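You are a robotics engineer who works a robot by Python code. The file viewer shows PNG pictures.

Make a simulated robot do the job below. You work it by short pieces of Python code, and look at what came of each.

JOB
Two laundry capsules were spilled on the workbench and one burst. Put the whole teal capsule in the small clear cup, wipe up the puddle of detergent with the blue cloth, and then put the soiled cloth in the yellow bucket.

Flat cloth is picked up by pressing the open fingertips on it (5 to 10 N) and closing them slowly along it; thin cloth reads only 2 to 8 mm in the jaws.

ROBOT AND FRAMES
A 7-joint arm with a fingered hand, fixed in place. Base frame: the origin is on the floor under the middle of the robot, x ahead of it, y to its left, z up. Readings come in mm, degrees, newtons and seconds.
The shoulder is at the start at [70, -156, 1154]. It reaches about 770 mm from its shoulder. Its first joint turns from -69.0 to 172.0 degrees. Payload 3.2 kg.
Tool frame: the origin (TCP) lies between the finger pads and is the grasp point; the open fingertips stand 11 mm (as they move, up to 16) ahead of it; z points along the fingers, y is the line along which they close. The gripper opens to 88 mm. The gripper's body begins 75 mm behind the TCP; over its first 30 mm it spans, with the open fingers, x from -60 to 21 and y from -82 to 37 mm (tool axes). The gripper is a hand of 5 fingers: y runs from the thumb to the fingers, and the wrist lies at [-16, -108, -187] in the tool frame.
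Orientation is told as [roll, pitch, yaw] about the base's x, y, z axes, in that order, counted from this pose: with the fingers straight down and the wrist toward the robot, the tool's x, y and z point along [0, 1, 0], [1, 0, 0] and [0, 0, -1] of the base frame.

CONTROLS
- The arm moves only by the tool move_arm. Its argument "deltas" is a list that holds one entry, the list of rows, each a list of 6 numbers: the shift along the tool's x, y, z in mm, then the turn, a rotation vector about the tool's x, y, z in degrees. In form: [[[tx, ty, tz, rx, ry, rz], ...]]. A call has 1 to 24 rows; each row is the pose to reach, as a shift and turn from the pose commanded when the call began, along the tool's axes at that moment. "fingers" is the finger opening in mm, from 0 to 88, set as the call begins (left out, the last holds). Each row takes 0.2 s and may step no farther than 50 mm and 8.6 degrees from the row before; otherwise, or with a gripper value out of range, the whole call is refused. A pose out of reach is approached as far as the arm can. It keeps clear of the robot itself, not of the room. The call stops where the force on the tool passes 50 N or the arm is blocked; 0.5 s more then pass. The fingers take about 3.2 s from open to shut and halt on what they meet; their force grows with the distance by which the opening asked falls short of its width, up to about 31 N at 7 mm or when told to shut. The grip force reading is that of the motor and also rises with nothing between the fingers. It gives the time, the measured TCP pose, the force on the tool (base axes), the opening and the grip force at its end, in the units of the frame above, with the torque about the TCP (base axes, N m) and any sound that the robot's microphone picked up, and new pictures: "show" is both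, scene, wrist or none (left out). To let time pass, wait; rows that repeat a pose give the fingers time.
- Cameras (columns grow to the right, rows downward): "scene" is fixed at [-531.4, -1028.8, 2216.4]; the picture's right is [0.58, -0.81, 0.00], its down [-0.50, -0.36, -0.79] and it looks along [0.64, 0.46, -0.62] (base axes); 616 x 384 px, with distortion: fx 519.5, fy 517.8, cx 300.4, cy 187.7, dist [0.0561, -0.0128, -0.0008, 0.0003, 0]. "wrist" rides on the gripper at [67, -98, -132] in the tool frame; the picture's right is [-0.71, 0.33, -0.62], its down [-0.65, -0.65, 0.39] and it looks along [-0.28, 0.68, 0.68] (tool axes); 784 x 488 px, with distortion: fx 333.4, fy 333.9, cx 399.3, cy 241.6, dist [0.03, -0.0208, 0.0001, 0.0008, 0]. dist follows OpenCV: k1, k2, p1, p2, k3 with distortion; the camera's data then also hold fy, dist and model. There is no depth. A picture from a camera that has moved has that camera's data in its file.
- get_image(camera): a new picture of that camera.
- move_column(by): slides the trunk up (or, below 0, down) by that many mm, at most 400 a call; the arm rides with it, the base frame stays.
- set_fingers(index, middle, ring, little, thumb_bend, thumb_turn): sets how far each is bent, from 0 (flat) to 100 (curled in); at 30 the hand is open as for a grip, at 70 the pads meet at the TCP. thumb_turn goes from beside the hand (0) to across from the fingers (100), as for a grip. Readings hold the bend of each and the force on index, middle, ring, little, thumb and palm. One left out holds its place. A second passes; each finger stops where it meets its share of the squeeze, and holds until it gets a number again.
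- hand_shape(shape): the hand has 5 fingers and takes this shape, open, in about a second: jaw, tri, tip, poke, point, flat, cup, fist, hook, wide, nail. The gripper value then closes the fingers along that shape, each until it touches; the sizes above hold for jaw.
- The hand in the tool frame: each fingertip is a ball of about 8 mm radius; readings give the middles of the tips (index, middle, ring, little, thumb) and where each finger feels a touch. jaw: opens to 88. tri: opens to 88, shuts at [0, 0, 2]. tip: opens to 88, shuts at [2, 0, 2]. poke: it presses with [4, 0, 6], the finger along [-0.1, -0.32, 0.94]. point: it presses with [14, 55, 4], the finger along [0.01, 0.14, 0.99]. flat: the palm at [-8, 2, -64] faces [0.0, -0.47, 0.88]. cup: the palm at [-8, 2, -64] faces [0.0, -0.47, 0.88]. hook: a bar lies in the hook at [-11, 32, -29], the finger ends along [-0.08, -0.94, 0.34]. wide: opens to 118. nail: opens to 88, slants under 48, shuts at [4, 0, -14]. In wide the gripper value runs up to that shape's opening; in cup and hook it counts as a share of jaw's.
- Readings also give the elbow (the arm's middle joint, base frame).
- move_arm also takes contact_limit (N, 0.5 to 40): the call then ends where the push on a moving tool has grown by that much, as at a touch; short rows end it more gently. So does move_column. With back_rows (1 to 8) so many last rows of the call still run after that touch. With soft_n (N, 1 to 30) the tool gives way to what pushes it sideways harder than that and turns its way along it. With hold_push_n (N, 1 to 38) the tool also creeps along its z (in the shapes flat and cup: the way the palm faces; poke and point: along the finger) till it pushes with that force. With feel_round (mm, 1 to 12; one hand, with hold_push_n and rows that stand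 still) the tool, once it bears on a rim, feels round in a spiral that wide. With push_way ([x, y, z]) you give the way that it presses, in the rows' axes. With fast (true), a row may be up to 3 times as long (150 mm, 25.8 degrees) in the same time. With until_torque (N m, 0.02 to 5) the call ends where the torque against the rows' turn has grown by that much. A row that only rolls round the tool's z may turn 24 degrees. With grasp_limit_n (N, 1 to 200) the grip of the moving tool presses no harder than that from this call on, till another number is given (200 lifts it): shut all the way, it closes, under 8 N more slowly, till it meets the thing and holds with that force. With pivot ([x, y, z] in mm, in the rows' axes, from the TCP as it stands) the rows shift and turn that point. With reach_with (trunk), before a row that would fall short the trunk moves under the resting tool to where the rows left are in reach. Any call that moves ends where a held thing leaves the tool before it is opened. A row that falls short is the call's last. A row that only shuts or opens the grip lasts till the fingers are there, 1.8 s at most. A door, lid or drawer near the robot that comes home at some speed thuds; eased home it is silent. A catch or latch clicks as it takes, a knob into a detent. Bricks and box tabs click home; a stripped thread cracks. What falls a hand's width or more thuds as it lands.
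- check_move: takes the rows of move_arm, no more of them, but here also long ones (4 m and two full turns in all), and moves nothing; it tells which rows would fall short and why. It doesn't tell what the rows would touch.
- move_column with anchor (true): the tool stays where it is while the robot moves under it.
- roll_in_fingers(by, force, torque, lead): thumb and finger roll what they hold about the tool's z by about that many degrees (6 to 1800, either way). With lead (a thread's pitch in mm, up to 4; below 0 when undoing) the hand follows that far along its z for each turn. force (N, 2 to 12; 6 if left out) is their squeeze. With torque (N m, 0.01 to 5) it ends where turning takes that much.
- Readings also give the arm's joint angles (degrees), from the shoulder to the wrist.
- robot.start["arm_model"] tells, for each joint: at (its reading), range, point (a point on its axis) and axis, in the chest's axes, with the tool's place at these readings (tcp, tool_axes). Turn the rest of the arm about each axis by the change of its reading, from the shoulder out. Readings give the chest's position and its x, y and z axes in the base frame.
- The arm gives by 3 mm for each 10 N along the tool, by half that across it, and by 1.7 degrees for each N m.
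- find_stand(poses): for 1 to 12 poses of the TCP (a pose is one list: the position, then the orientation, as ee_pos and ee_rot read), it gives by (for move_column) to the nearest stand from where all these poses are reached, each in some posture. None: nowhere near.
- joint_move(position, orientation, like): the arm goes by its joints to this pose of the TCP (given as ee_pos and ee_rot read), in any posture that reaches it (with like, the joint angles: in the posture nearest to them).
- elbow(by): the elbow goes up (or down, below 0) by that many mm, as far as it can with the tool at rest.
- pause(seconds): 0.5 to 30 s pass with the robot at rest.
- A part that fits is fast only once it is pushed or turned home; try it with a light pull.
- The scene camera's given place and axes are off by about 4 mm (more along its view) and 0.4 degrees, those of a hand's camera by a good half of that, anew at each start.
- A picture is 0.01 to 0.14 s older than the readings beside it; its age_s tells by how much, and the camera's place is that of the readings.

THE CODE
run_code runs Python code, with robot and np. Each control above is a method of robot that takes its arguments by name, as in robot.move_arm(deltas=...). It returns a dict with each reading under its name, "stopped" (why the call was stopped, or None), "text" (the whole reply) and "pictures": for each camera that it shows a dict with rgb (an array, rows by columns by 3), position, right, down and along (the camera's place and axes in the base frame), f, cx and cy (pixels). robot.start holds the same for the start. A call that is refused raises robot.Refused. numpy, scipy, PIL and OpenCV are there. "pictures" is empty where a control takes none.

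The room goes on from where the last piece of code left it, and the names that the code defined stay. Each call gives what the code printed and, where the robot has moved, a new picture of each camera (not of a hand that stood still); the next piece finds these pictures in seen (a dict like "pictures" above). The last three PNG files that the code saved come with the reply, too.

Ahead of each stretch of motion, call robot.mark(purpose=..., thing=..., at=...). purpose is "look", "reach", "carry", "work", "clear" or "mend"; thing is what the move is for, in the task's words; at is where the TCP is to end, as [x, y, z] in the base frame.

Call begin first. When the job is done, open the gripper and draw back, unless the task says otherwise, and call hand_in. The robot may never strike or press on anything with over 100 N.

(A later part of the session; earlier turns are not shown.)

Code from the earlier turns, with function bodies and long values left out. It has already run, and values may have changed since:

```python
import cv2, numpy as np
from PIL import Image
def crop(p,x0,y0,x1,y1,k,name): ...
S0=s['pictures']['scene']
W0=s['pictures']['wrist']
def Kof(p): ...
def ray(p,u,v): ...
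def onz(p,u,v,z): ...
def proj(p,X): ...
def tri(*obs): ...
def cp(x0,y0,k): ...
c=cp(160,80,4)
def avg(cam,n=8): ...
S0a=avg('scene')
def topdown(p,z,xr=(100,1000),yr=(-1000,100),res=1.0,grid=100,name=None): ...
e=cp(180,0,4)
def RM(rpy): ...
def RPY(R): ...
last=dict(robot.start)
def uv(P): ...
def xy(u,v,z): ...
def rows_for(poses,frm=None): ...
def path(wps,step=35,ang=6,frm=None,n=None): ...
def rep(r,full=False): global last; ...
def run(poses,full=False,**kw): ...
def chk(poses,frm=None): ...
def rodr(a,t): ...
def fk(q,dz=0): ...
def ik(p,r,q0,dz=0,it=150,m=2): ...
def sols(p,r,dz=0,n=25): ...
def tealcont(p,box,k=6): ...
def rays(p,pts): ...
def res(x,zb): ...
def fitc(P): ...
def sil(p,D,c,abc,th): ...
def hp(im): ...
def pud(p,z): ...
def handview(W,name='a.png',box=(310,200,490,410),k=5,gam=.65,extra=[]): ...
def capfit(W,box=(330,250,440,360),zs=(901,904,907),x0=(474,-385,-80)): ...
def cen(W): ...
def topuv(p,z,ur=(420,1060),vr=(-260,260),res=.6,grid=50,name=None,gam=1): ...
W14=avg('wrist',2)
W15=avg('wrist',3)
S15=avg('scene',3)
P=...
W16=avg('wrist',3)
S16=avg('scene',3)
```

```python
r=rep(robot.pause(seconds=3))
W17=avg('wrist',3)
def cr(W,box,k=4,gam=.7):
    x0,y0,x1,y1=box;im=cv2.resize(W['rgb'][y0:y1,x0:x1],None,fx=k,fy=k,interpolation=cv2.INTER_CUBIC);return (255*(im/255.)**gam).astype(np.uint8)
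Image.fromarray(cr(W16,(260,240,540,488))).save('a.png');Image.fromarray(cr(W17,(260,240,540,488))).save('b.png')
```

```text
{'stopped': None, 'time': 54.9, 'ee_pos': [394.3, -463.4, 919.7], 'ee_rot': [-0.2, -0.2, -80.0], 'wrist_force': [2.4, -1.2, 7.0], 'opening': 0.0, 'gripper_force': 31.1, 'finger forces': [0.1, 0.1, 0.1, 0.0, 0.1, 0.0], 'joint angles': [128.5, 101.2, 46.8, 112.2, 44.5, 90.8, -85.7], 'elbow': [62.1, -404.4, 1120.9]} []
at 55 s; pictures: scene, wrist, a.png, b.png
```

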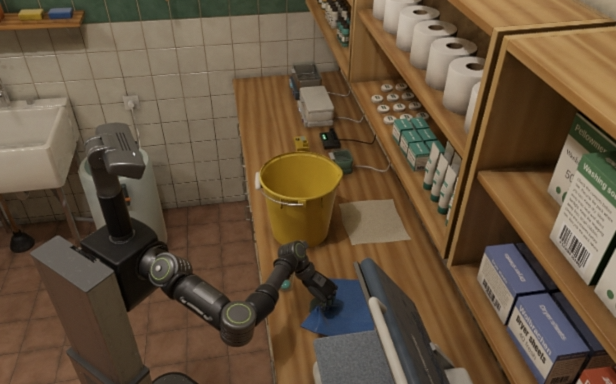

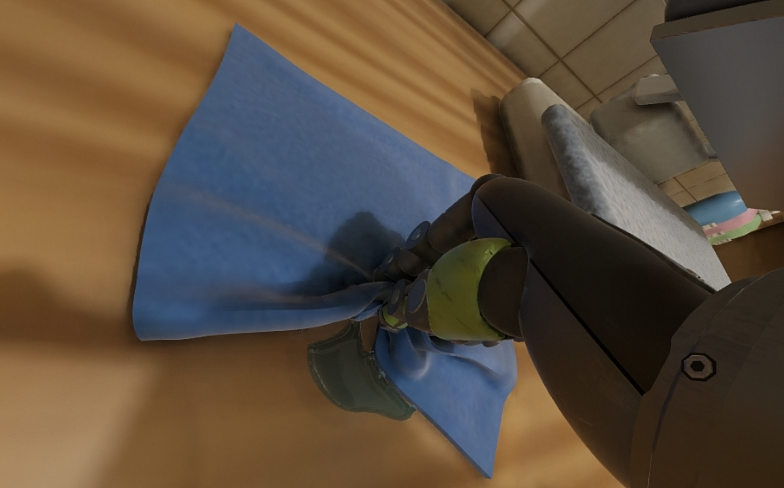

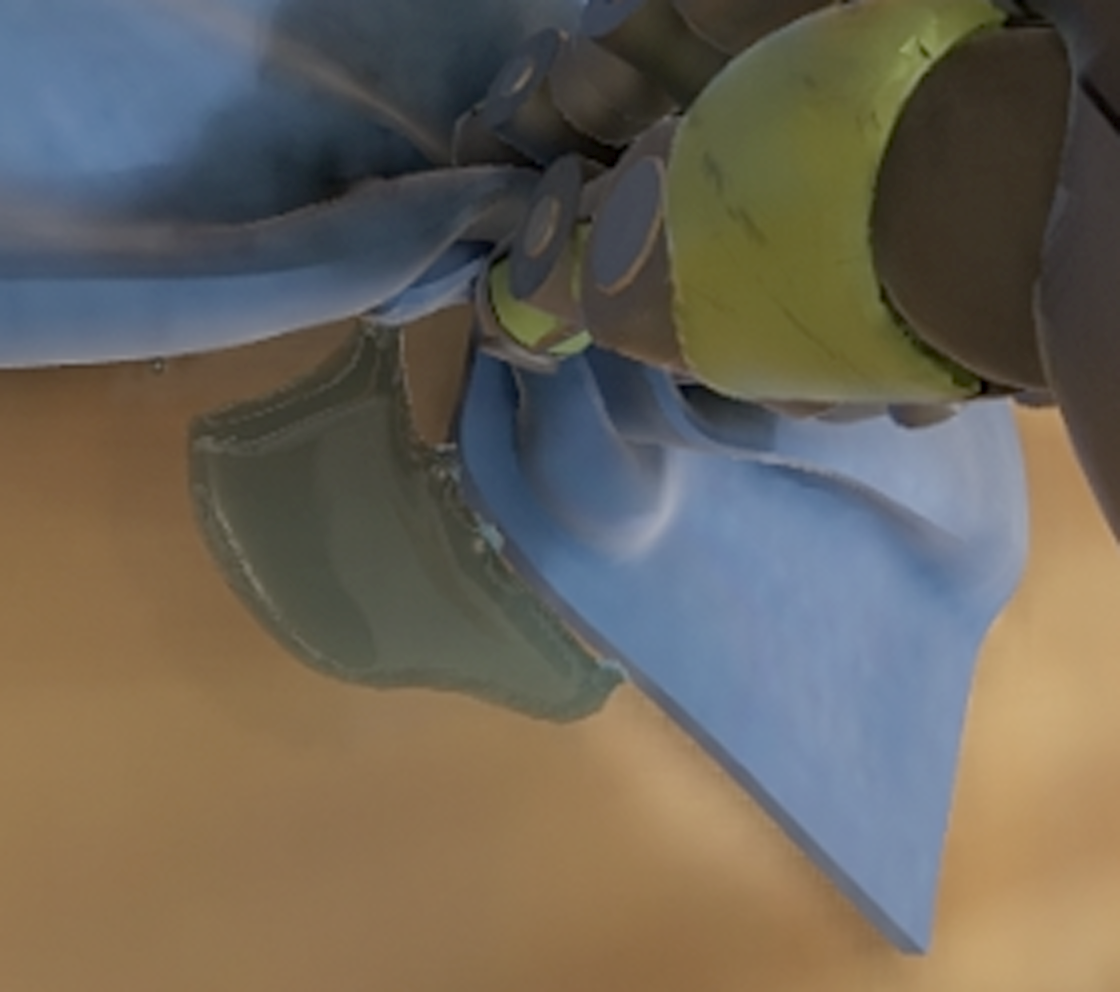

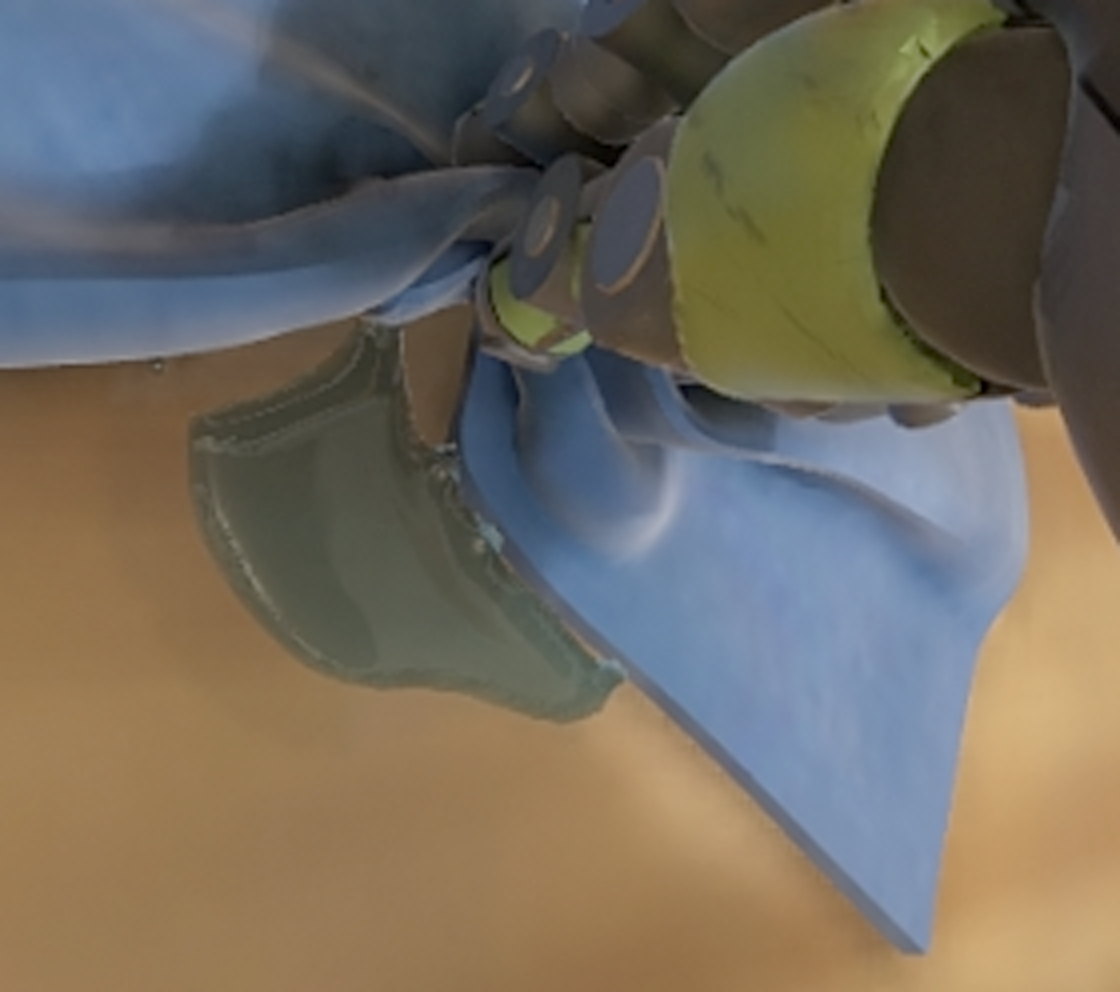

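```python
z=last['ee_pos'][2]
P=[(xy(606-58*s_,-49-8*s_,z),[0,0,-80-13*s_]) for s_ in np.linspace(0,1,19)[1:]]
chk(P)
r=run(P,True,hold_push_n=6)
W18=avg('wrist',2);W18=avg('wrist',3);S18=avg('scene',3)
topuv(W18,897,ur=(430,800),res=.5,name='a.png');topuv(S18,890,ur=(430,800),res=.5,name='b.png');print(uv(last['ee_pos']))
Image.fromarray(cr(W18,(260,240,540,488))).save('c.png')
```

```text
every row is in reach
fingertips at the last pose, as now bent (base frame): [[353.0, -440.0, 913.0], [336.0, -439.0, 907.0], [319.0, -433.0, 915.0], [301.0, -434.0, 928.0], [341.0, -424.0, 916.0]]
time: 58.9
ee_pos: [345.9, -429.4, 919.4]
ee_rot: [0.0, 0.3, -92.8]
wrist_force: [2.4, -0.4, 5.5]
ft_torque: [-0.1, 0.03, 0.04]
opening: 0.0
gripper_force: 30.6
shape: jaw
bend: [66.0, 59.0, 69.0, 70.0, 70.0, 100.0]
finger forces: [0.0, 0.0, 0.0, 0.1, 0.0, 0.1]
fingertips: [[8.1, 12.3, 2.7], [-8.8, 13.2, 8.6], [-27.1, 6.6, 1.0], [-45.0, 9.3, -12.1], [-5.8, -2.5, 0.1]]
joint angles: [127.9, 106.2, 47.5, 123.3, 44.1, 104.3, -71.1]
elbow: [41.3, -400.6, 1106.7]
joints allow a turn about the tool's z of: [270.0, -80.0]
trunk travel left (down, up): [-780.0, 60.0]
chest position: [0.1, -0.8, 1153.8]
chest axes: [[1.0, 0.0, 0.0001], [0.0, 1.0, 0.0015], [-0.0001, -0.0015, 1.0]]
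[548.2 -59.  919.4]
at 62 s; pictures: scene, wrist, a.png, b.png, c.png
```

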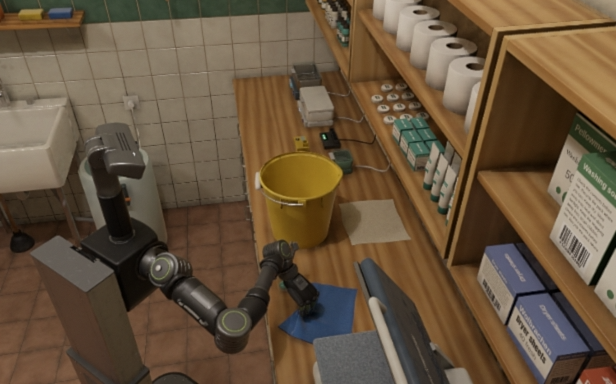

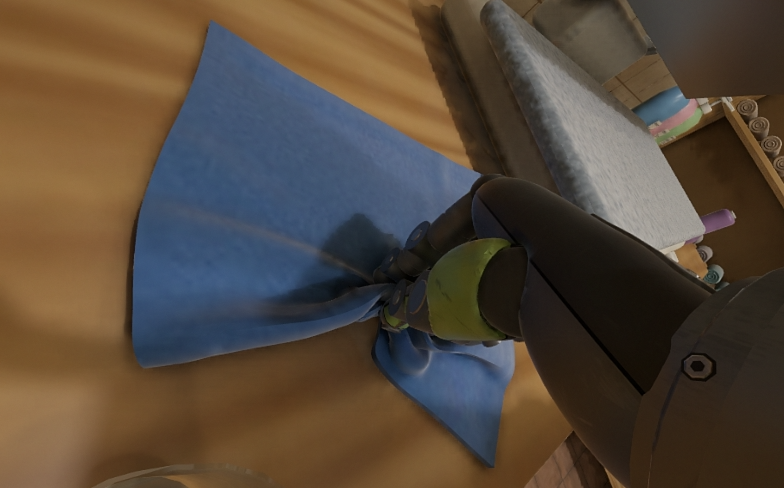

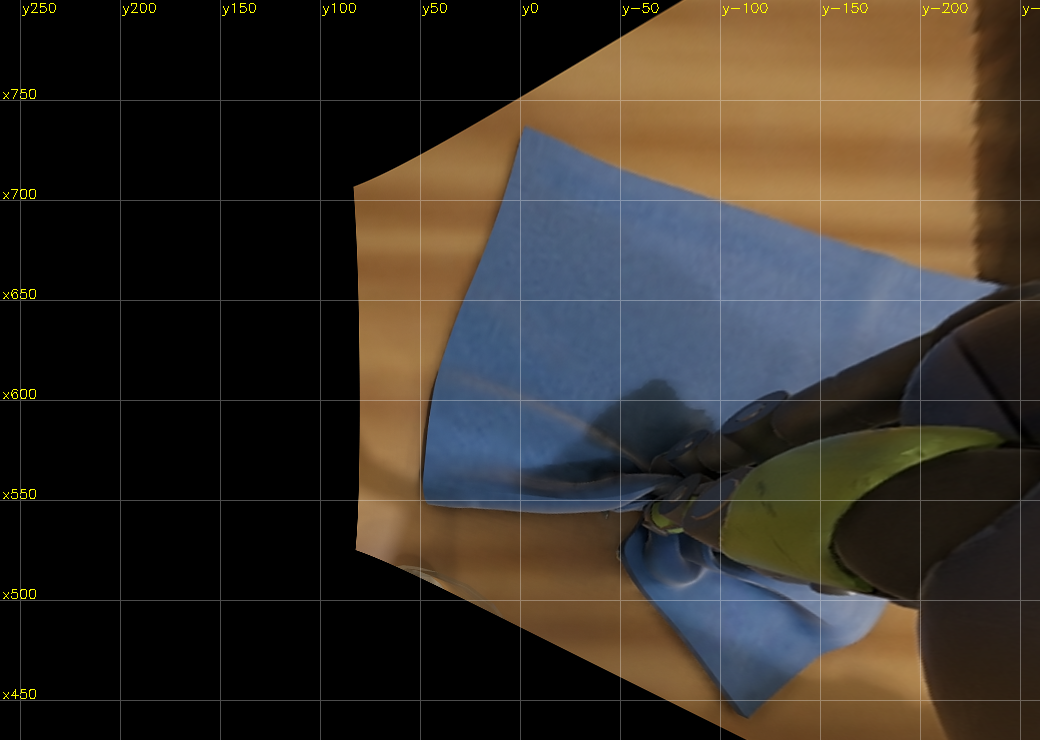

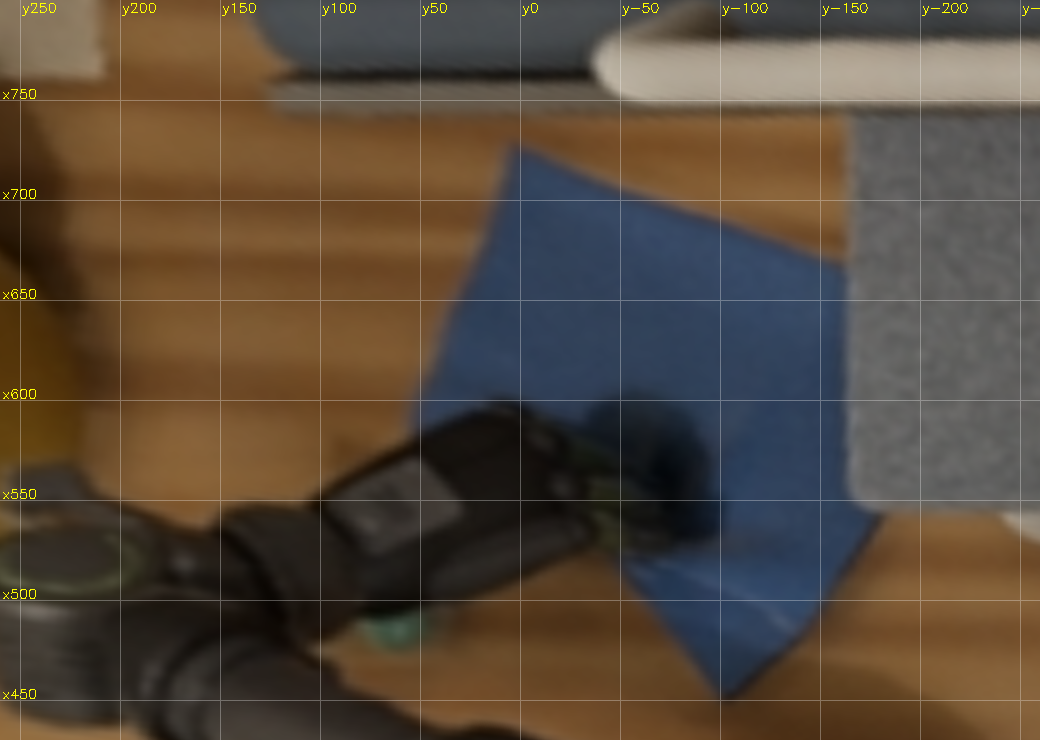

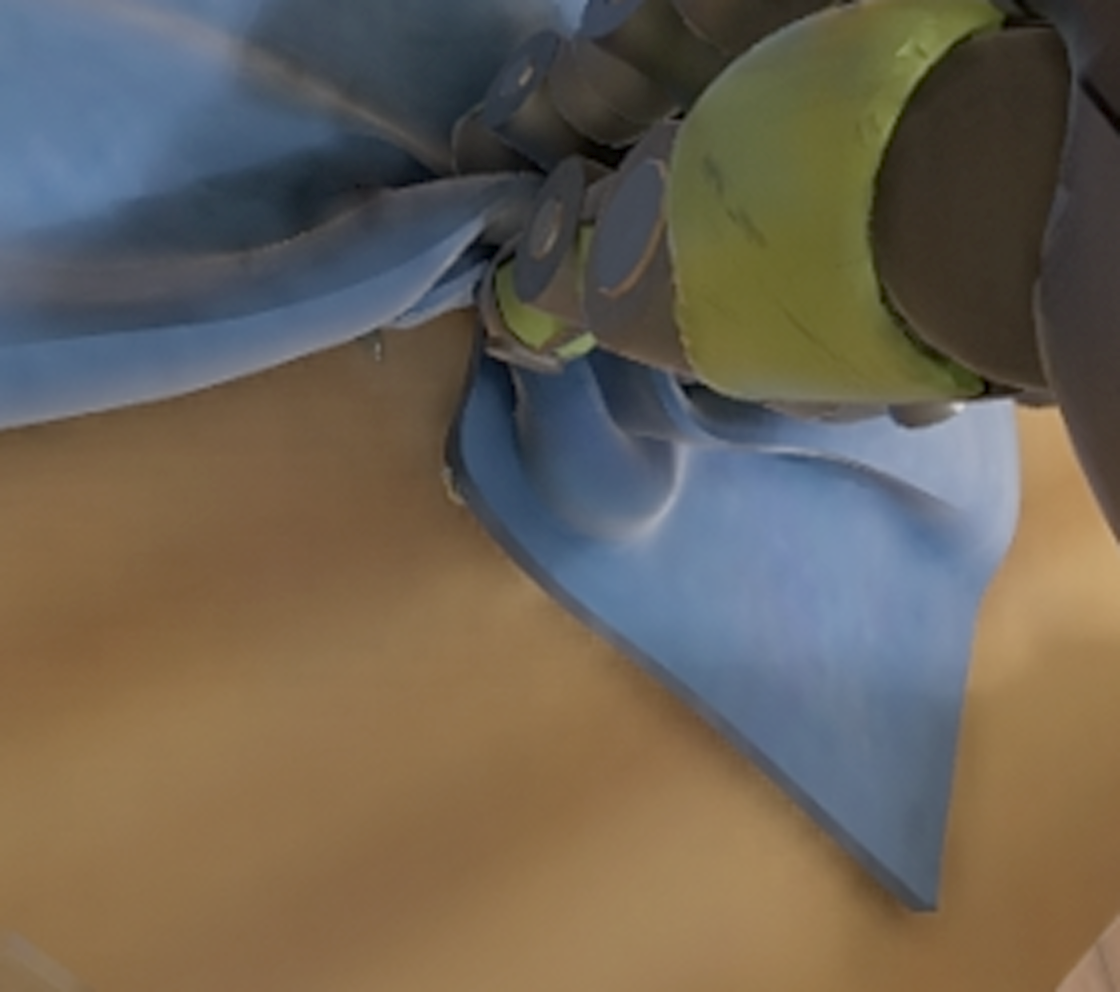

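```python
robot.mark(purpose='work',thing='puddle of detergent',at=[float(x) for x in xy(655,-35,919).round()])
z=last['ee_pos'][2]
P=path([(xy(541,-48,z),[0,0,-94]),(xy(543,-32,z),[0,0,-94]),(xy(560,-22,z),[0,0,-92]),(xy(600,-23,z),[0,0,-86]),(xy(655,-35,z),[0,0,-78])],step=7)
print(len(P));chk(P)
r=run(P,True,hold_push_n=6)
W19=avg('wrist',2);W19=avg('wrist',3);S19=avg('scene',3)
topuv(W19,897,ur=(430,850),res=.5,name='a.png');topuv(S19,890,ur=(430,850),res=.5,name='b.png');print(uv(last['ee_pos']))
Image.fromarray(cr(W19,(200,240,540,488))).save('c.png')
```

```text
23
every row is in reach
fingertips at the last pose, as now bent (base frame): [[449.0, -496.0, 914.0], [432.0, -501.0, 908.0], [413.0, -499.0, 915.0], [396.0, -504.0, 928.0], [432.0, -485.0, 916.0]]
time: 66.8
ee_pos: [438.5, -485.7, 919.3]
ee_rot: [0.0, -0.1, -78.5]
wrist_force: [-1.3, 1.0, 5.8]
ft_torque: [-0.07, 0.12, 0.0]
opening: 0.0
gripper_force: 31.4
shape: jaw
bend: [66.0, 59.0, 70.0, 70.0, 70.0, 100.0]
finger forces: [0.0, 0.1, 0.0, 0.0, 0.0, 0.1]
fingertips: [[8.1, 12.3, 2.7], [-8.8, 13.2, 8.6], [-27.1, 6.6, 1.0], [-45.0, 9.3, -12.1], [-5.0, -2.5, -0.3]]
joint angles: [129.1, 88.7, 41.9, 98.6, 51.8, 81.6, -86.1]
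elbow: [103.3, -402.2, 1154.4]
joints allow a turn about the tool's z of: [80.0, -60.0]
trunk travel left (down, up): [-780.0, 60.0]
chest position: [-0.5, -0.2, 1153.8]
chest axes: [[1.0, 0.0, 0.0007], [0.0, 1.0, 0.001], [-0.0007, -0.001, 1.0]]
[653.5 -33.4 919.3]
at 68 s; pictures: scene, wrist, a.png, b.png, c.png
```

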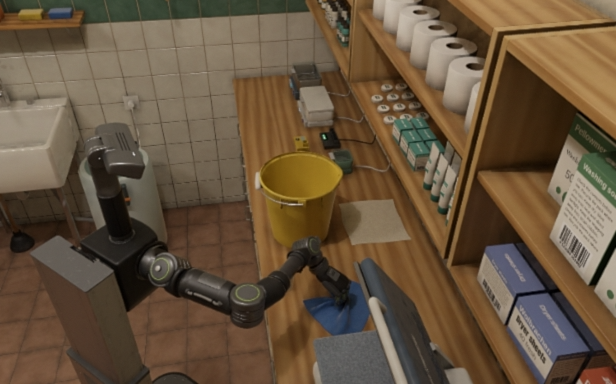

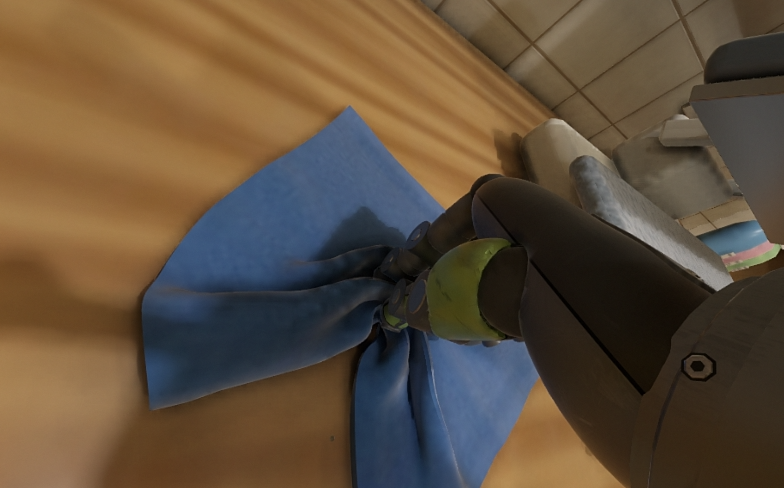

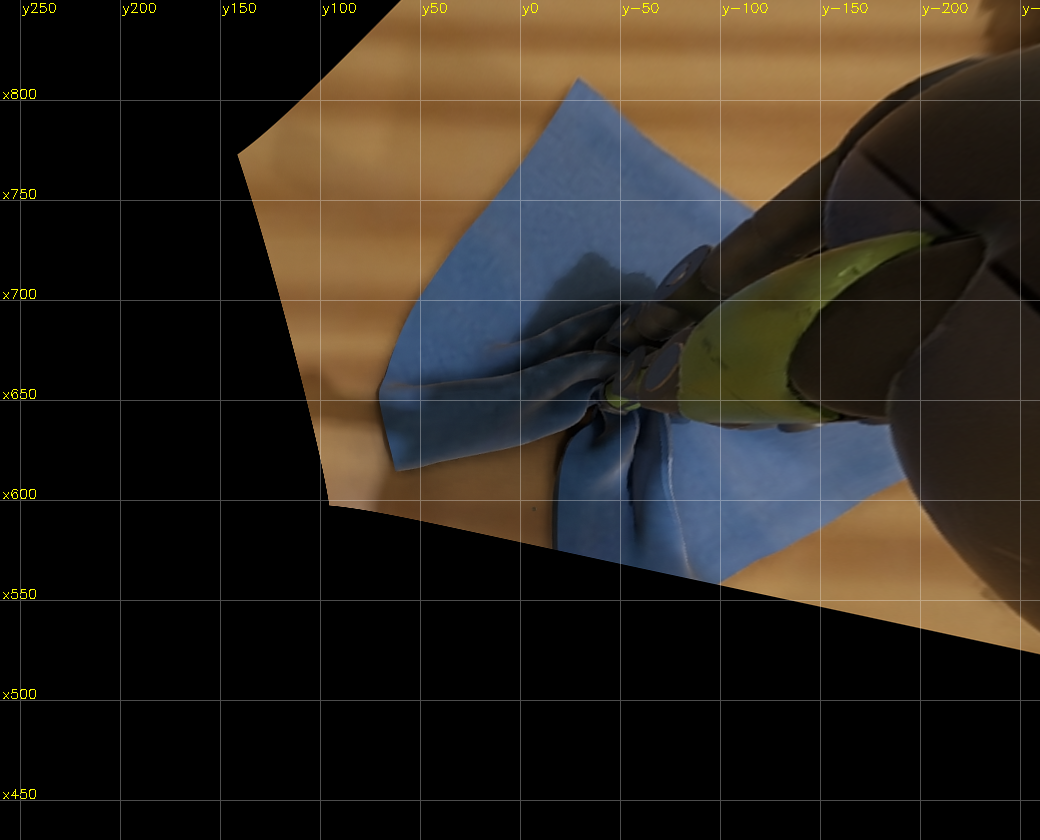

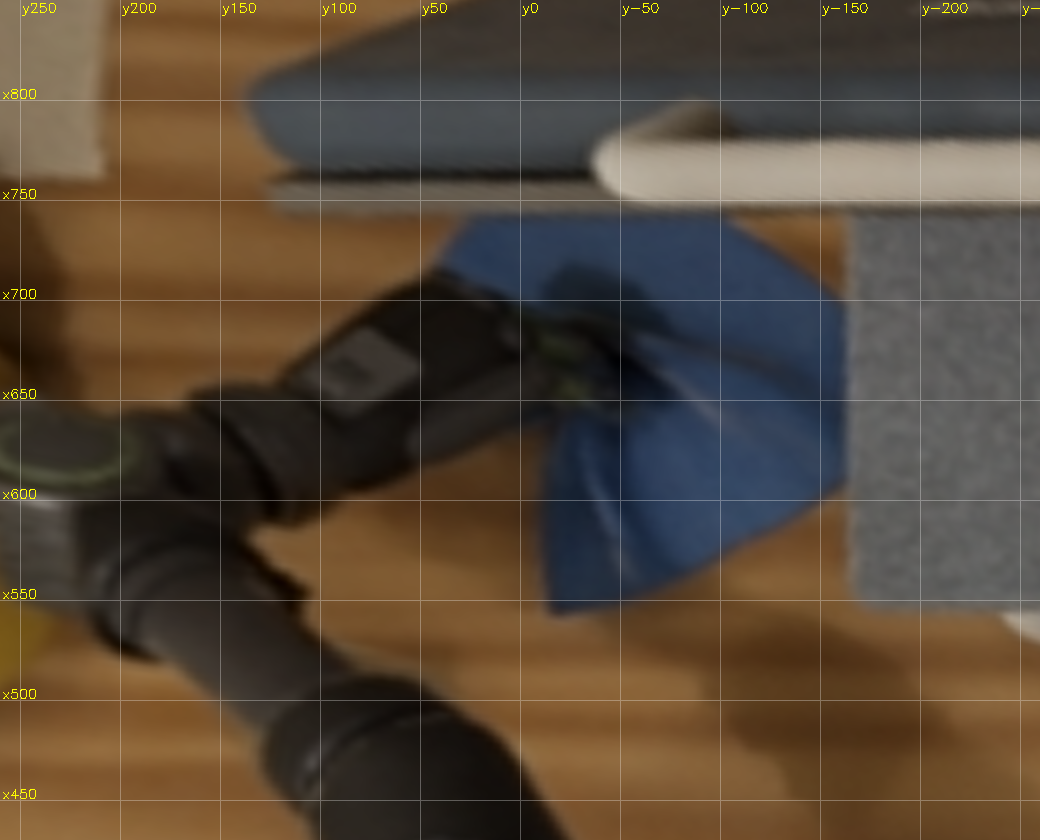

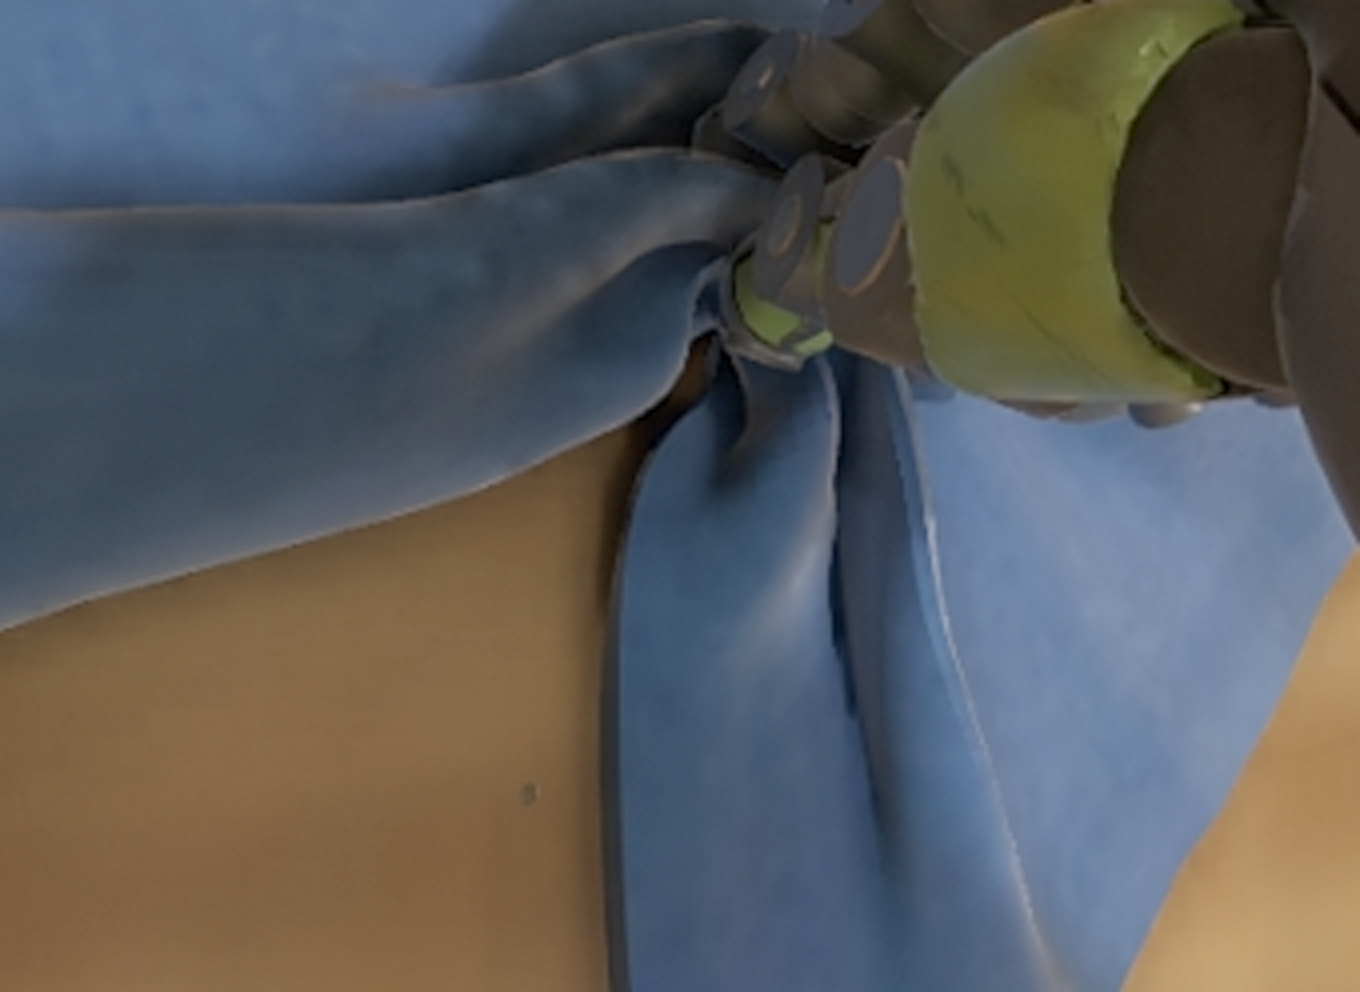

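```python
print(uv(onz(W19,332.3,438.3,897)),uv(onz(W16,299.5,331,897)))
robot.mark(purpose='work',thing='puddle of detergent',at=[float(x) for x in xy(618,-60,919).round()])
z=last['ee_pos'][2]
P=path([(xy(620,-2,z),[0,0,-79]),(xy(592,5,z),[0,0,-80]),(xy(574,-20,z),[0,0,-80]),(xy(580,-55,z),[0,0,-76]),(xy(618,-60,z),[0,0,-68])],step=9)
print(len(P));chk(P)
r=run(P,True,hold_push_n=6)
W20=avg('wrist',2);W20=avg('wrist',3);S20=avg('scene',3)
topuv(W20,897,ur=(430,850),res=.5,name='a.png');topuv(S20,890,ur=(430,850),res=.5,name='b.png');print(uv(last['ee_pos']))
Image.fromarray(cr(W20,(200,240,540,488))).save('c.png')
```

```text
[595.6  -7.  897. ] [596.1  -5.8 897. ]
22
every row is in reach
fingertips at the last pose, as now bent (base frame): [[406.0, -488.0, 914.0], [391.0, -496.0, 908.0], [372.0, -497.0, 915.0], [356.0, -506.0, 928.0], [389.0, -479.0, 916.0]]
time: 72.4
ee_pos: [393.8, -479.7, 918.5]
ee_rot: [-0.1, 0.3, -67.7]
wrist_force: [-1.2, 0.6, 6.3]
ft_torque: [-0.06, 0.03, -0.12]
opening: 0.0
gripper_force: 31.3
shape: jaw
bend: [66.0, 59.0, 70.0, 70.0, 70.0, 100.0]
finger forces: [0.0, 0.0, 0.0, 0.1, 0.0, 0.0]
fingertips: [[8.1, 12.3, 2.7], [-8.8, 13.2, 8.6], [-27.3, 7.5, 0.7], [-45.0, 9.3, -12.1], [-5.4, -1.4, 0.2]]
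joint angles: [128.4, 108.4, 49.9, 112.1, 42.5, 82.6, -102.7]
elbow: [36.3, -395.2, 1104.9]
joints allow a turn about the tool's z of: [130.0, -50.0]
trunk travel left (down, up): [-780.0, 60.0]
chest position: [-2.0, -1.0, 1153.4]
chest axes: [[1.0, -0.0001, 0.0012], [0.0001, 1.0, 0.0008], [-0.0012, -0.0008, 1.0]]
[617.7 -60.7 918.5]
at 73 s; pictures: scene, wrist, a.png, b.png, c.png
```

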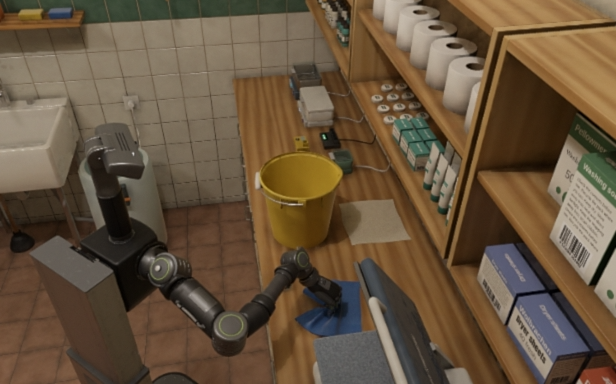

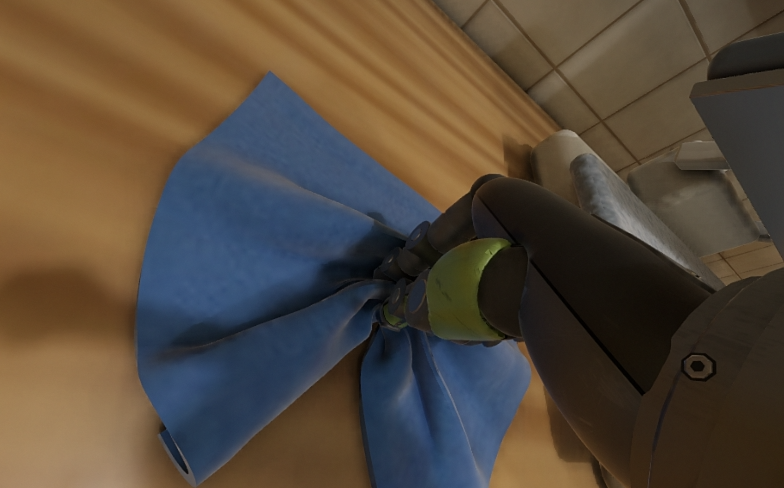

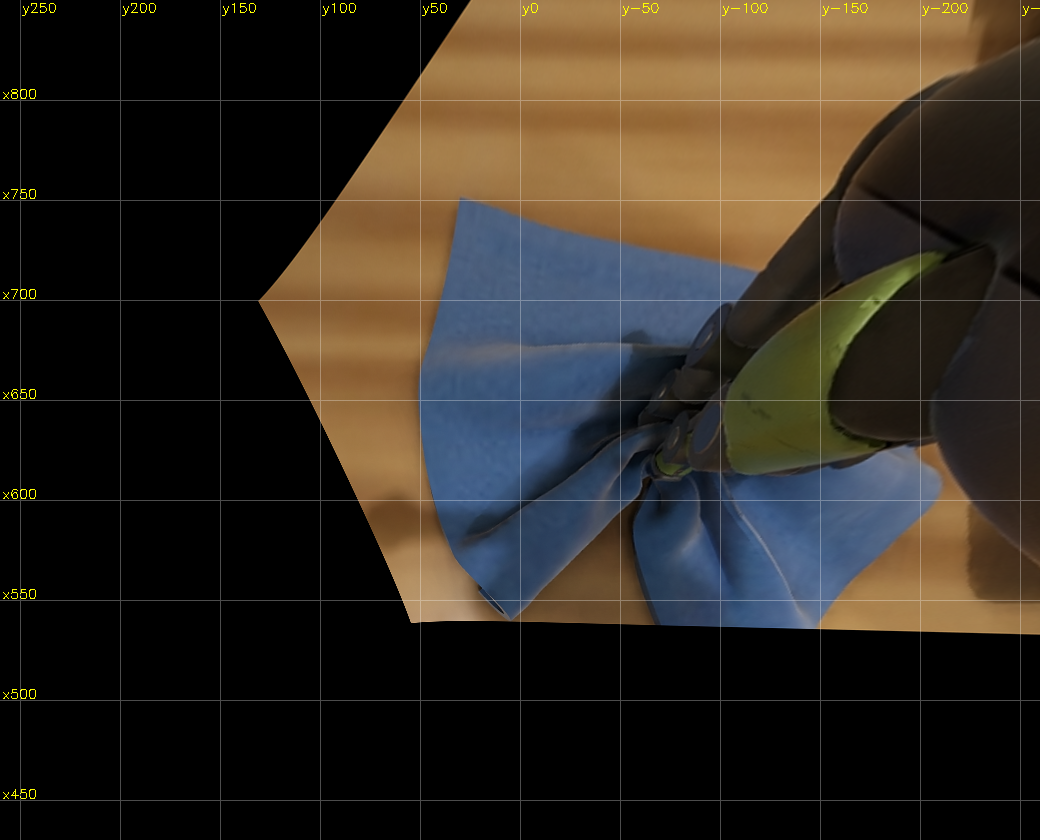

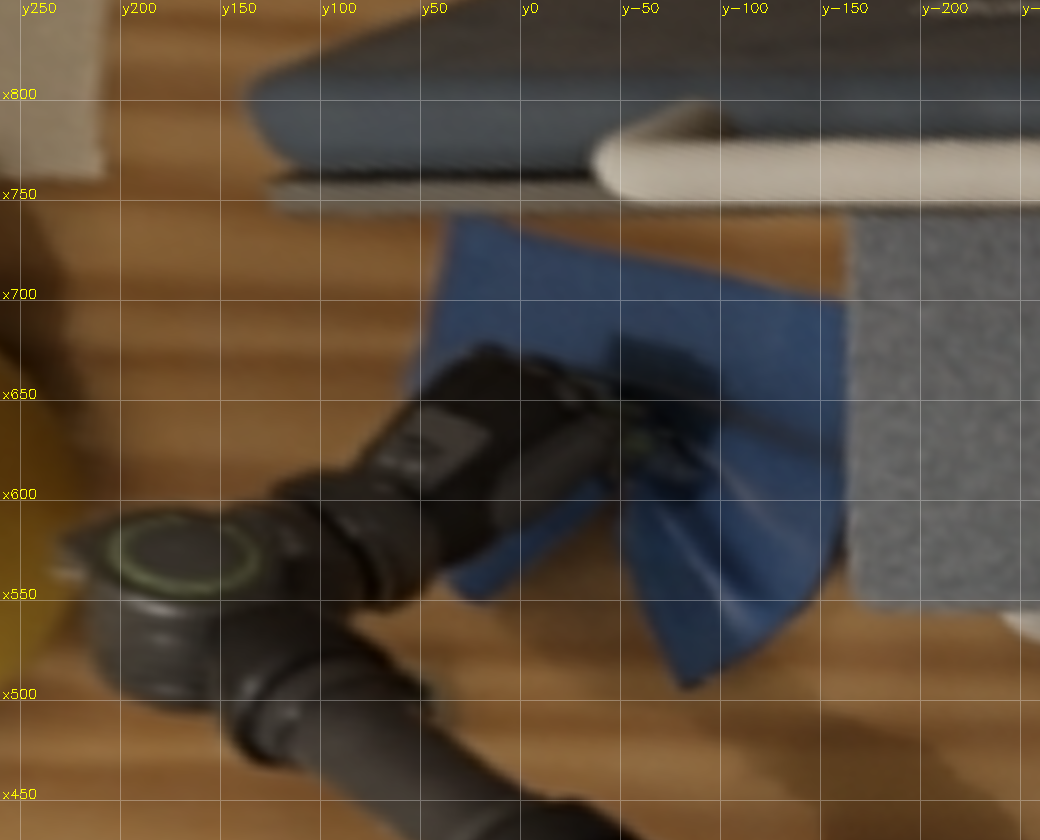

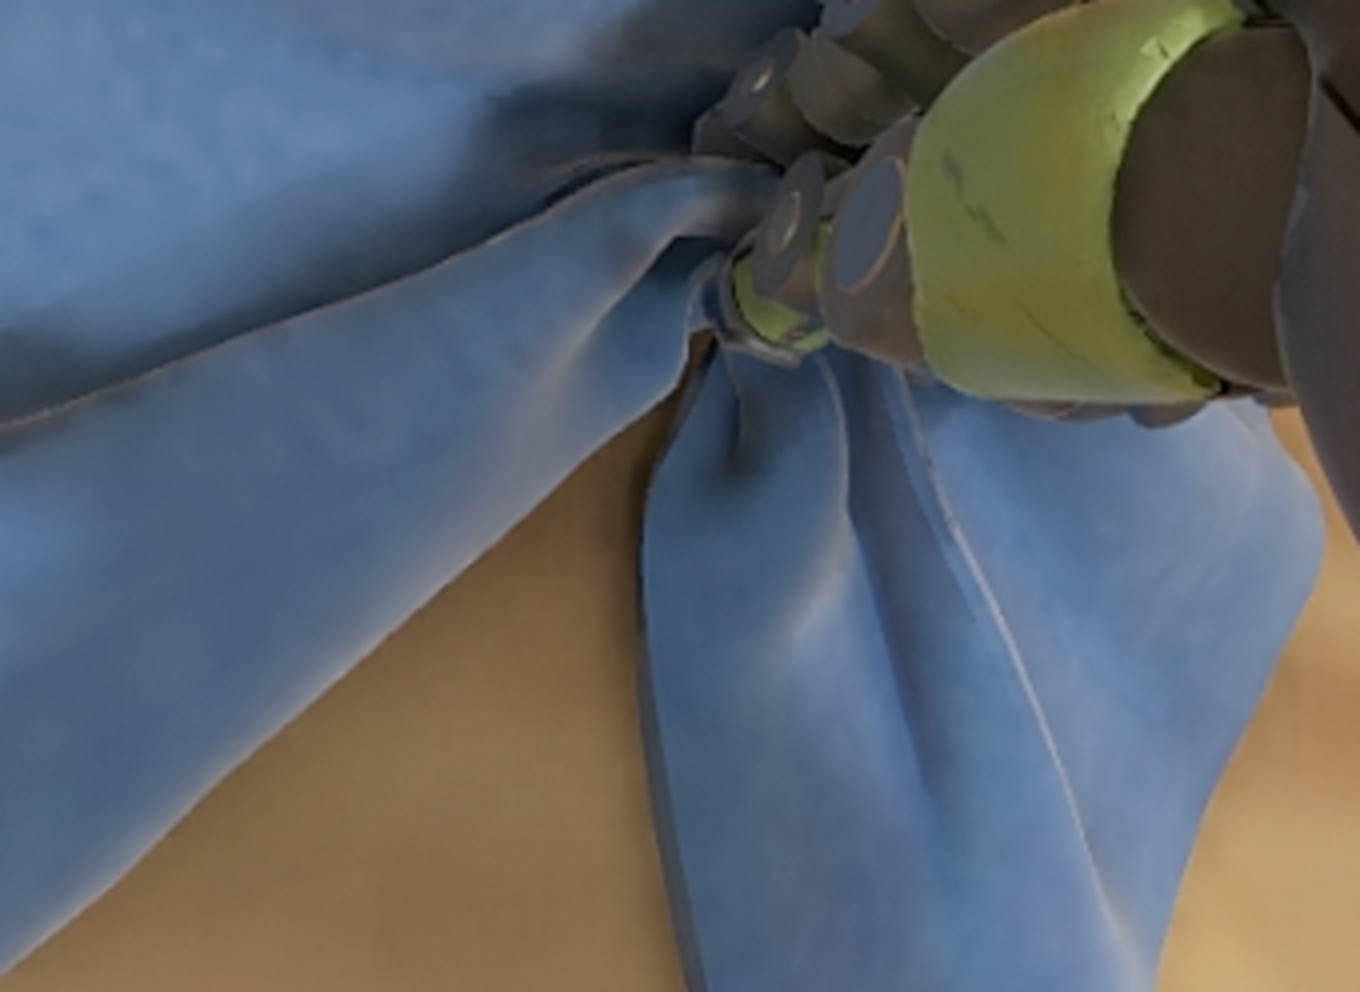

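```python
rp=np.array([onz(S0,*c(*q),1147) for q in[(398,375),(560,287),(560,480)]]+[onz(W0,*e(*q),1150) for q in[(497,800),(700,583),(1015,775),(900,1258),(600,1105)]])
print(fitc(rp))
robot.mark(purpose='carry',thing='soiled blue cloth',at=[640,-187,1230])
P=path([(xy(622,-58,1000),[0,0,-62]),(xy(624,-45,1120),[0,-7,-50]),(xy(615,10,1280),[0,-20,-36])],step=32)
print(len(P));chk(P)
chk([P[3],P[6],P[9],P[-1]]+path([(xy(608,90,1385),[0,-30,-28]),(xy(598,200,1410),[0,-33,-20]),([640,-187,1400],[0,-33,-12]),([640,-187,1230],[0,-15,-12])],frm=P[-1],step=45))
r=run(P,True)
W21=avg('wrist',3);W21=avg('wrist',4);S21=avg('scene',8)
topuv(W21,897,ur=(430,850),res=.5,name='a.png');topuv(S21,890,ur=(430,850),res=.5,name='b.png');print(uv(last['ee_pos']))
crop(S21,220,120,420,360,4,'c.png')
```

```text
[ 648.2 -191.3  145.5]
14
every row is in reach
fingertips at the last pose, as now bent (base frame): [[456.0, -428.0, 1279.0], [449.0, -443.0, 1274.0], [431.0, -454.0, 1278.0], [419.0, -466.0, 1291.0], [438.0, -430.0, 1276.0]]
every row is in reach
fingertips at the last pose, as now bent (base frame): [[654.0, -181.0, 1227.0], [653.0, -198.0, 1222.0], [641.0, -215.0, 1227.0], [636.0, -232.0, 1240.0], [637.0, -191.0, 1226.0]]
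time: 76.2
ee_pos: [441.8, -427.8, 1279.2]
ee_rot: [0.0, -20.2, -36.0]
wrist_force: [0.4, 1.0, 0.0]
ft_torque: [0.04, 0.02, -0.04]
opening: 0.0
gripper_force: 31.5
shape: jaw
bend: [64.0, 58.0, 70.0, 70.0, 70.0, 100.0]
finger forces: [0.0, 0.0, 0.1, 0.0, 0.0, 0.1]
fingertips: [[8.0, 14.0, 2.1], [-10.4, 13.2, 7.5], [-27.3, 7.5, 0.7], [-45.0, 9.3, -12.1], [-4.4, -0.7, -0.7]]
joint angles: [148.5, 84.9, 80.1, 101.5, 61.5, 95.4, -142.7]
elbow: [99.3, -402.1, 1193.7]
joints allow a turn about the tool's z of: [110.0, -20.0]
trunk travel left (down, up): [-780.0, 60.0]
chest position: [0.7, -1.9, 1154.1]
chest axes: [[1.0, 0.0, -0.0002], [0.0, 1.0, 0.0021], [0.0002, -0.0021, 1.0]]
[ 614.9    9.9 1279.2]
at 79 s; pictures: scene, wrist, a.png, b.png, c.png
```

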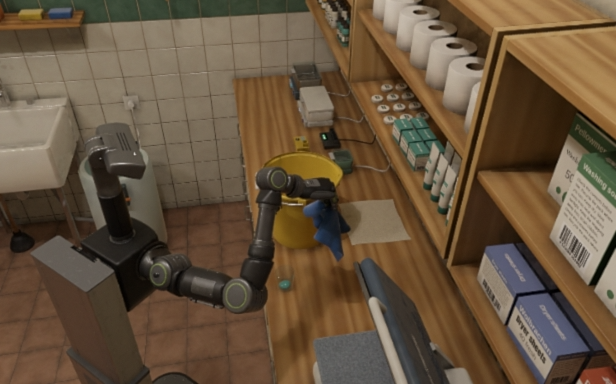

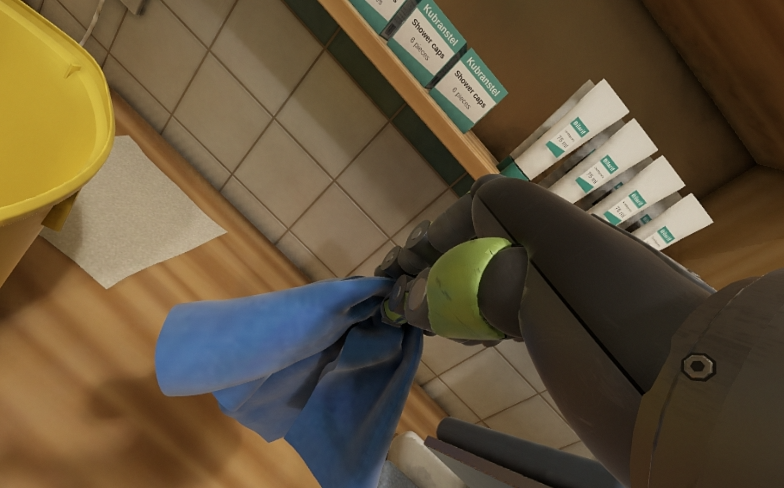

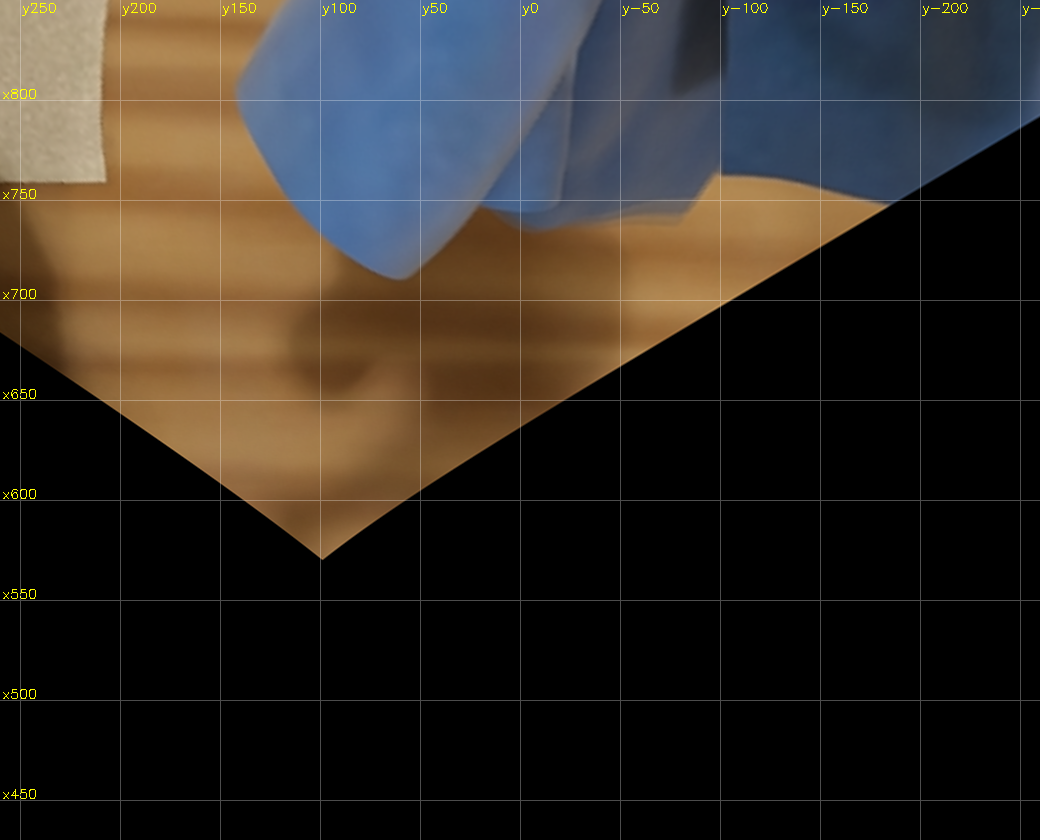

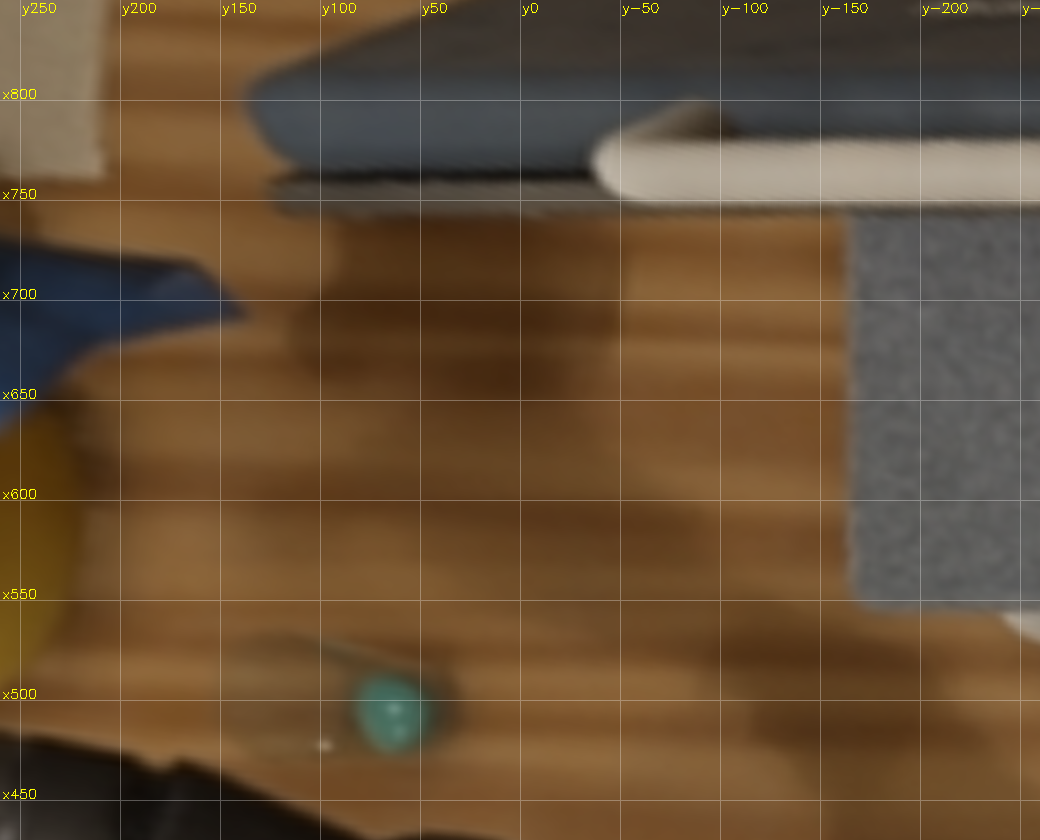

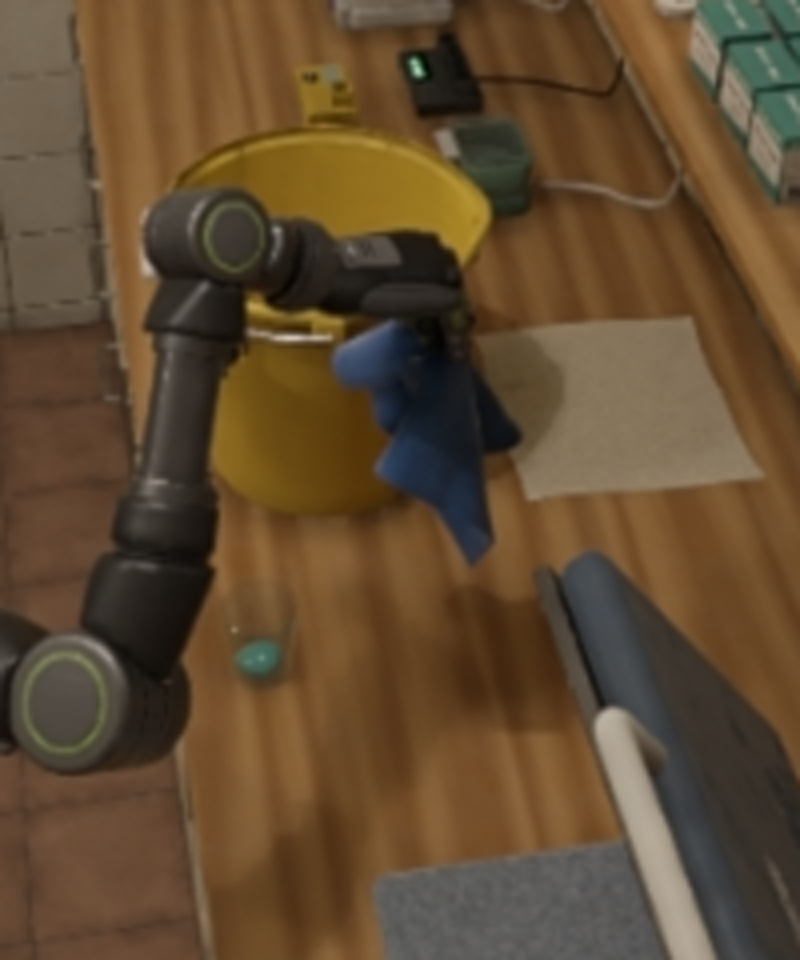

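```python
S21=avg('scene',16)
def chroma(p):
    i=topuv(p,890,ur=(430,760),vr=(-170,130),res=.6,grid=0).astype(np.float32)
    return np.log(i[...,1]+1)-np.log(i[...,0]+1)
c0,c1=chroma(S0a),chroma(S21)
v=np.clip((np.hstack([c0,c1])+.55)/.6,0,1)
Image.fromarray(cv2.applyColorMap((v*255).astype(np.uint8),cv2.COLORMAP_VIRIDIS)[...,::-1]).save('a.png')
W21=avg('wrist',3)
print('left wing',uv(tri((S21,220+345/4,120+365/4),(W21,162,360))[0]))
for z in (1050,1070,1090): print(uv(onz(S21,220+472/4,120+565/4,z)),uv(onz(S21,220+522/4,120+440/4,z)))
```

```text
left wing [ 567.    68.5 1196.3]
[ 653.1  -13.4 1050. ] [ 725.5  118.6 1050. ]
[ 647.9  -32.1 1070. ] [ 719.1   97.6 1070. ]
[ 642.8  -50.8 1090. ] [ 712.7   76.7 1090. ]
at 79 s; pictures: a.png
```

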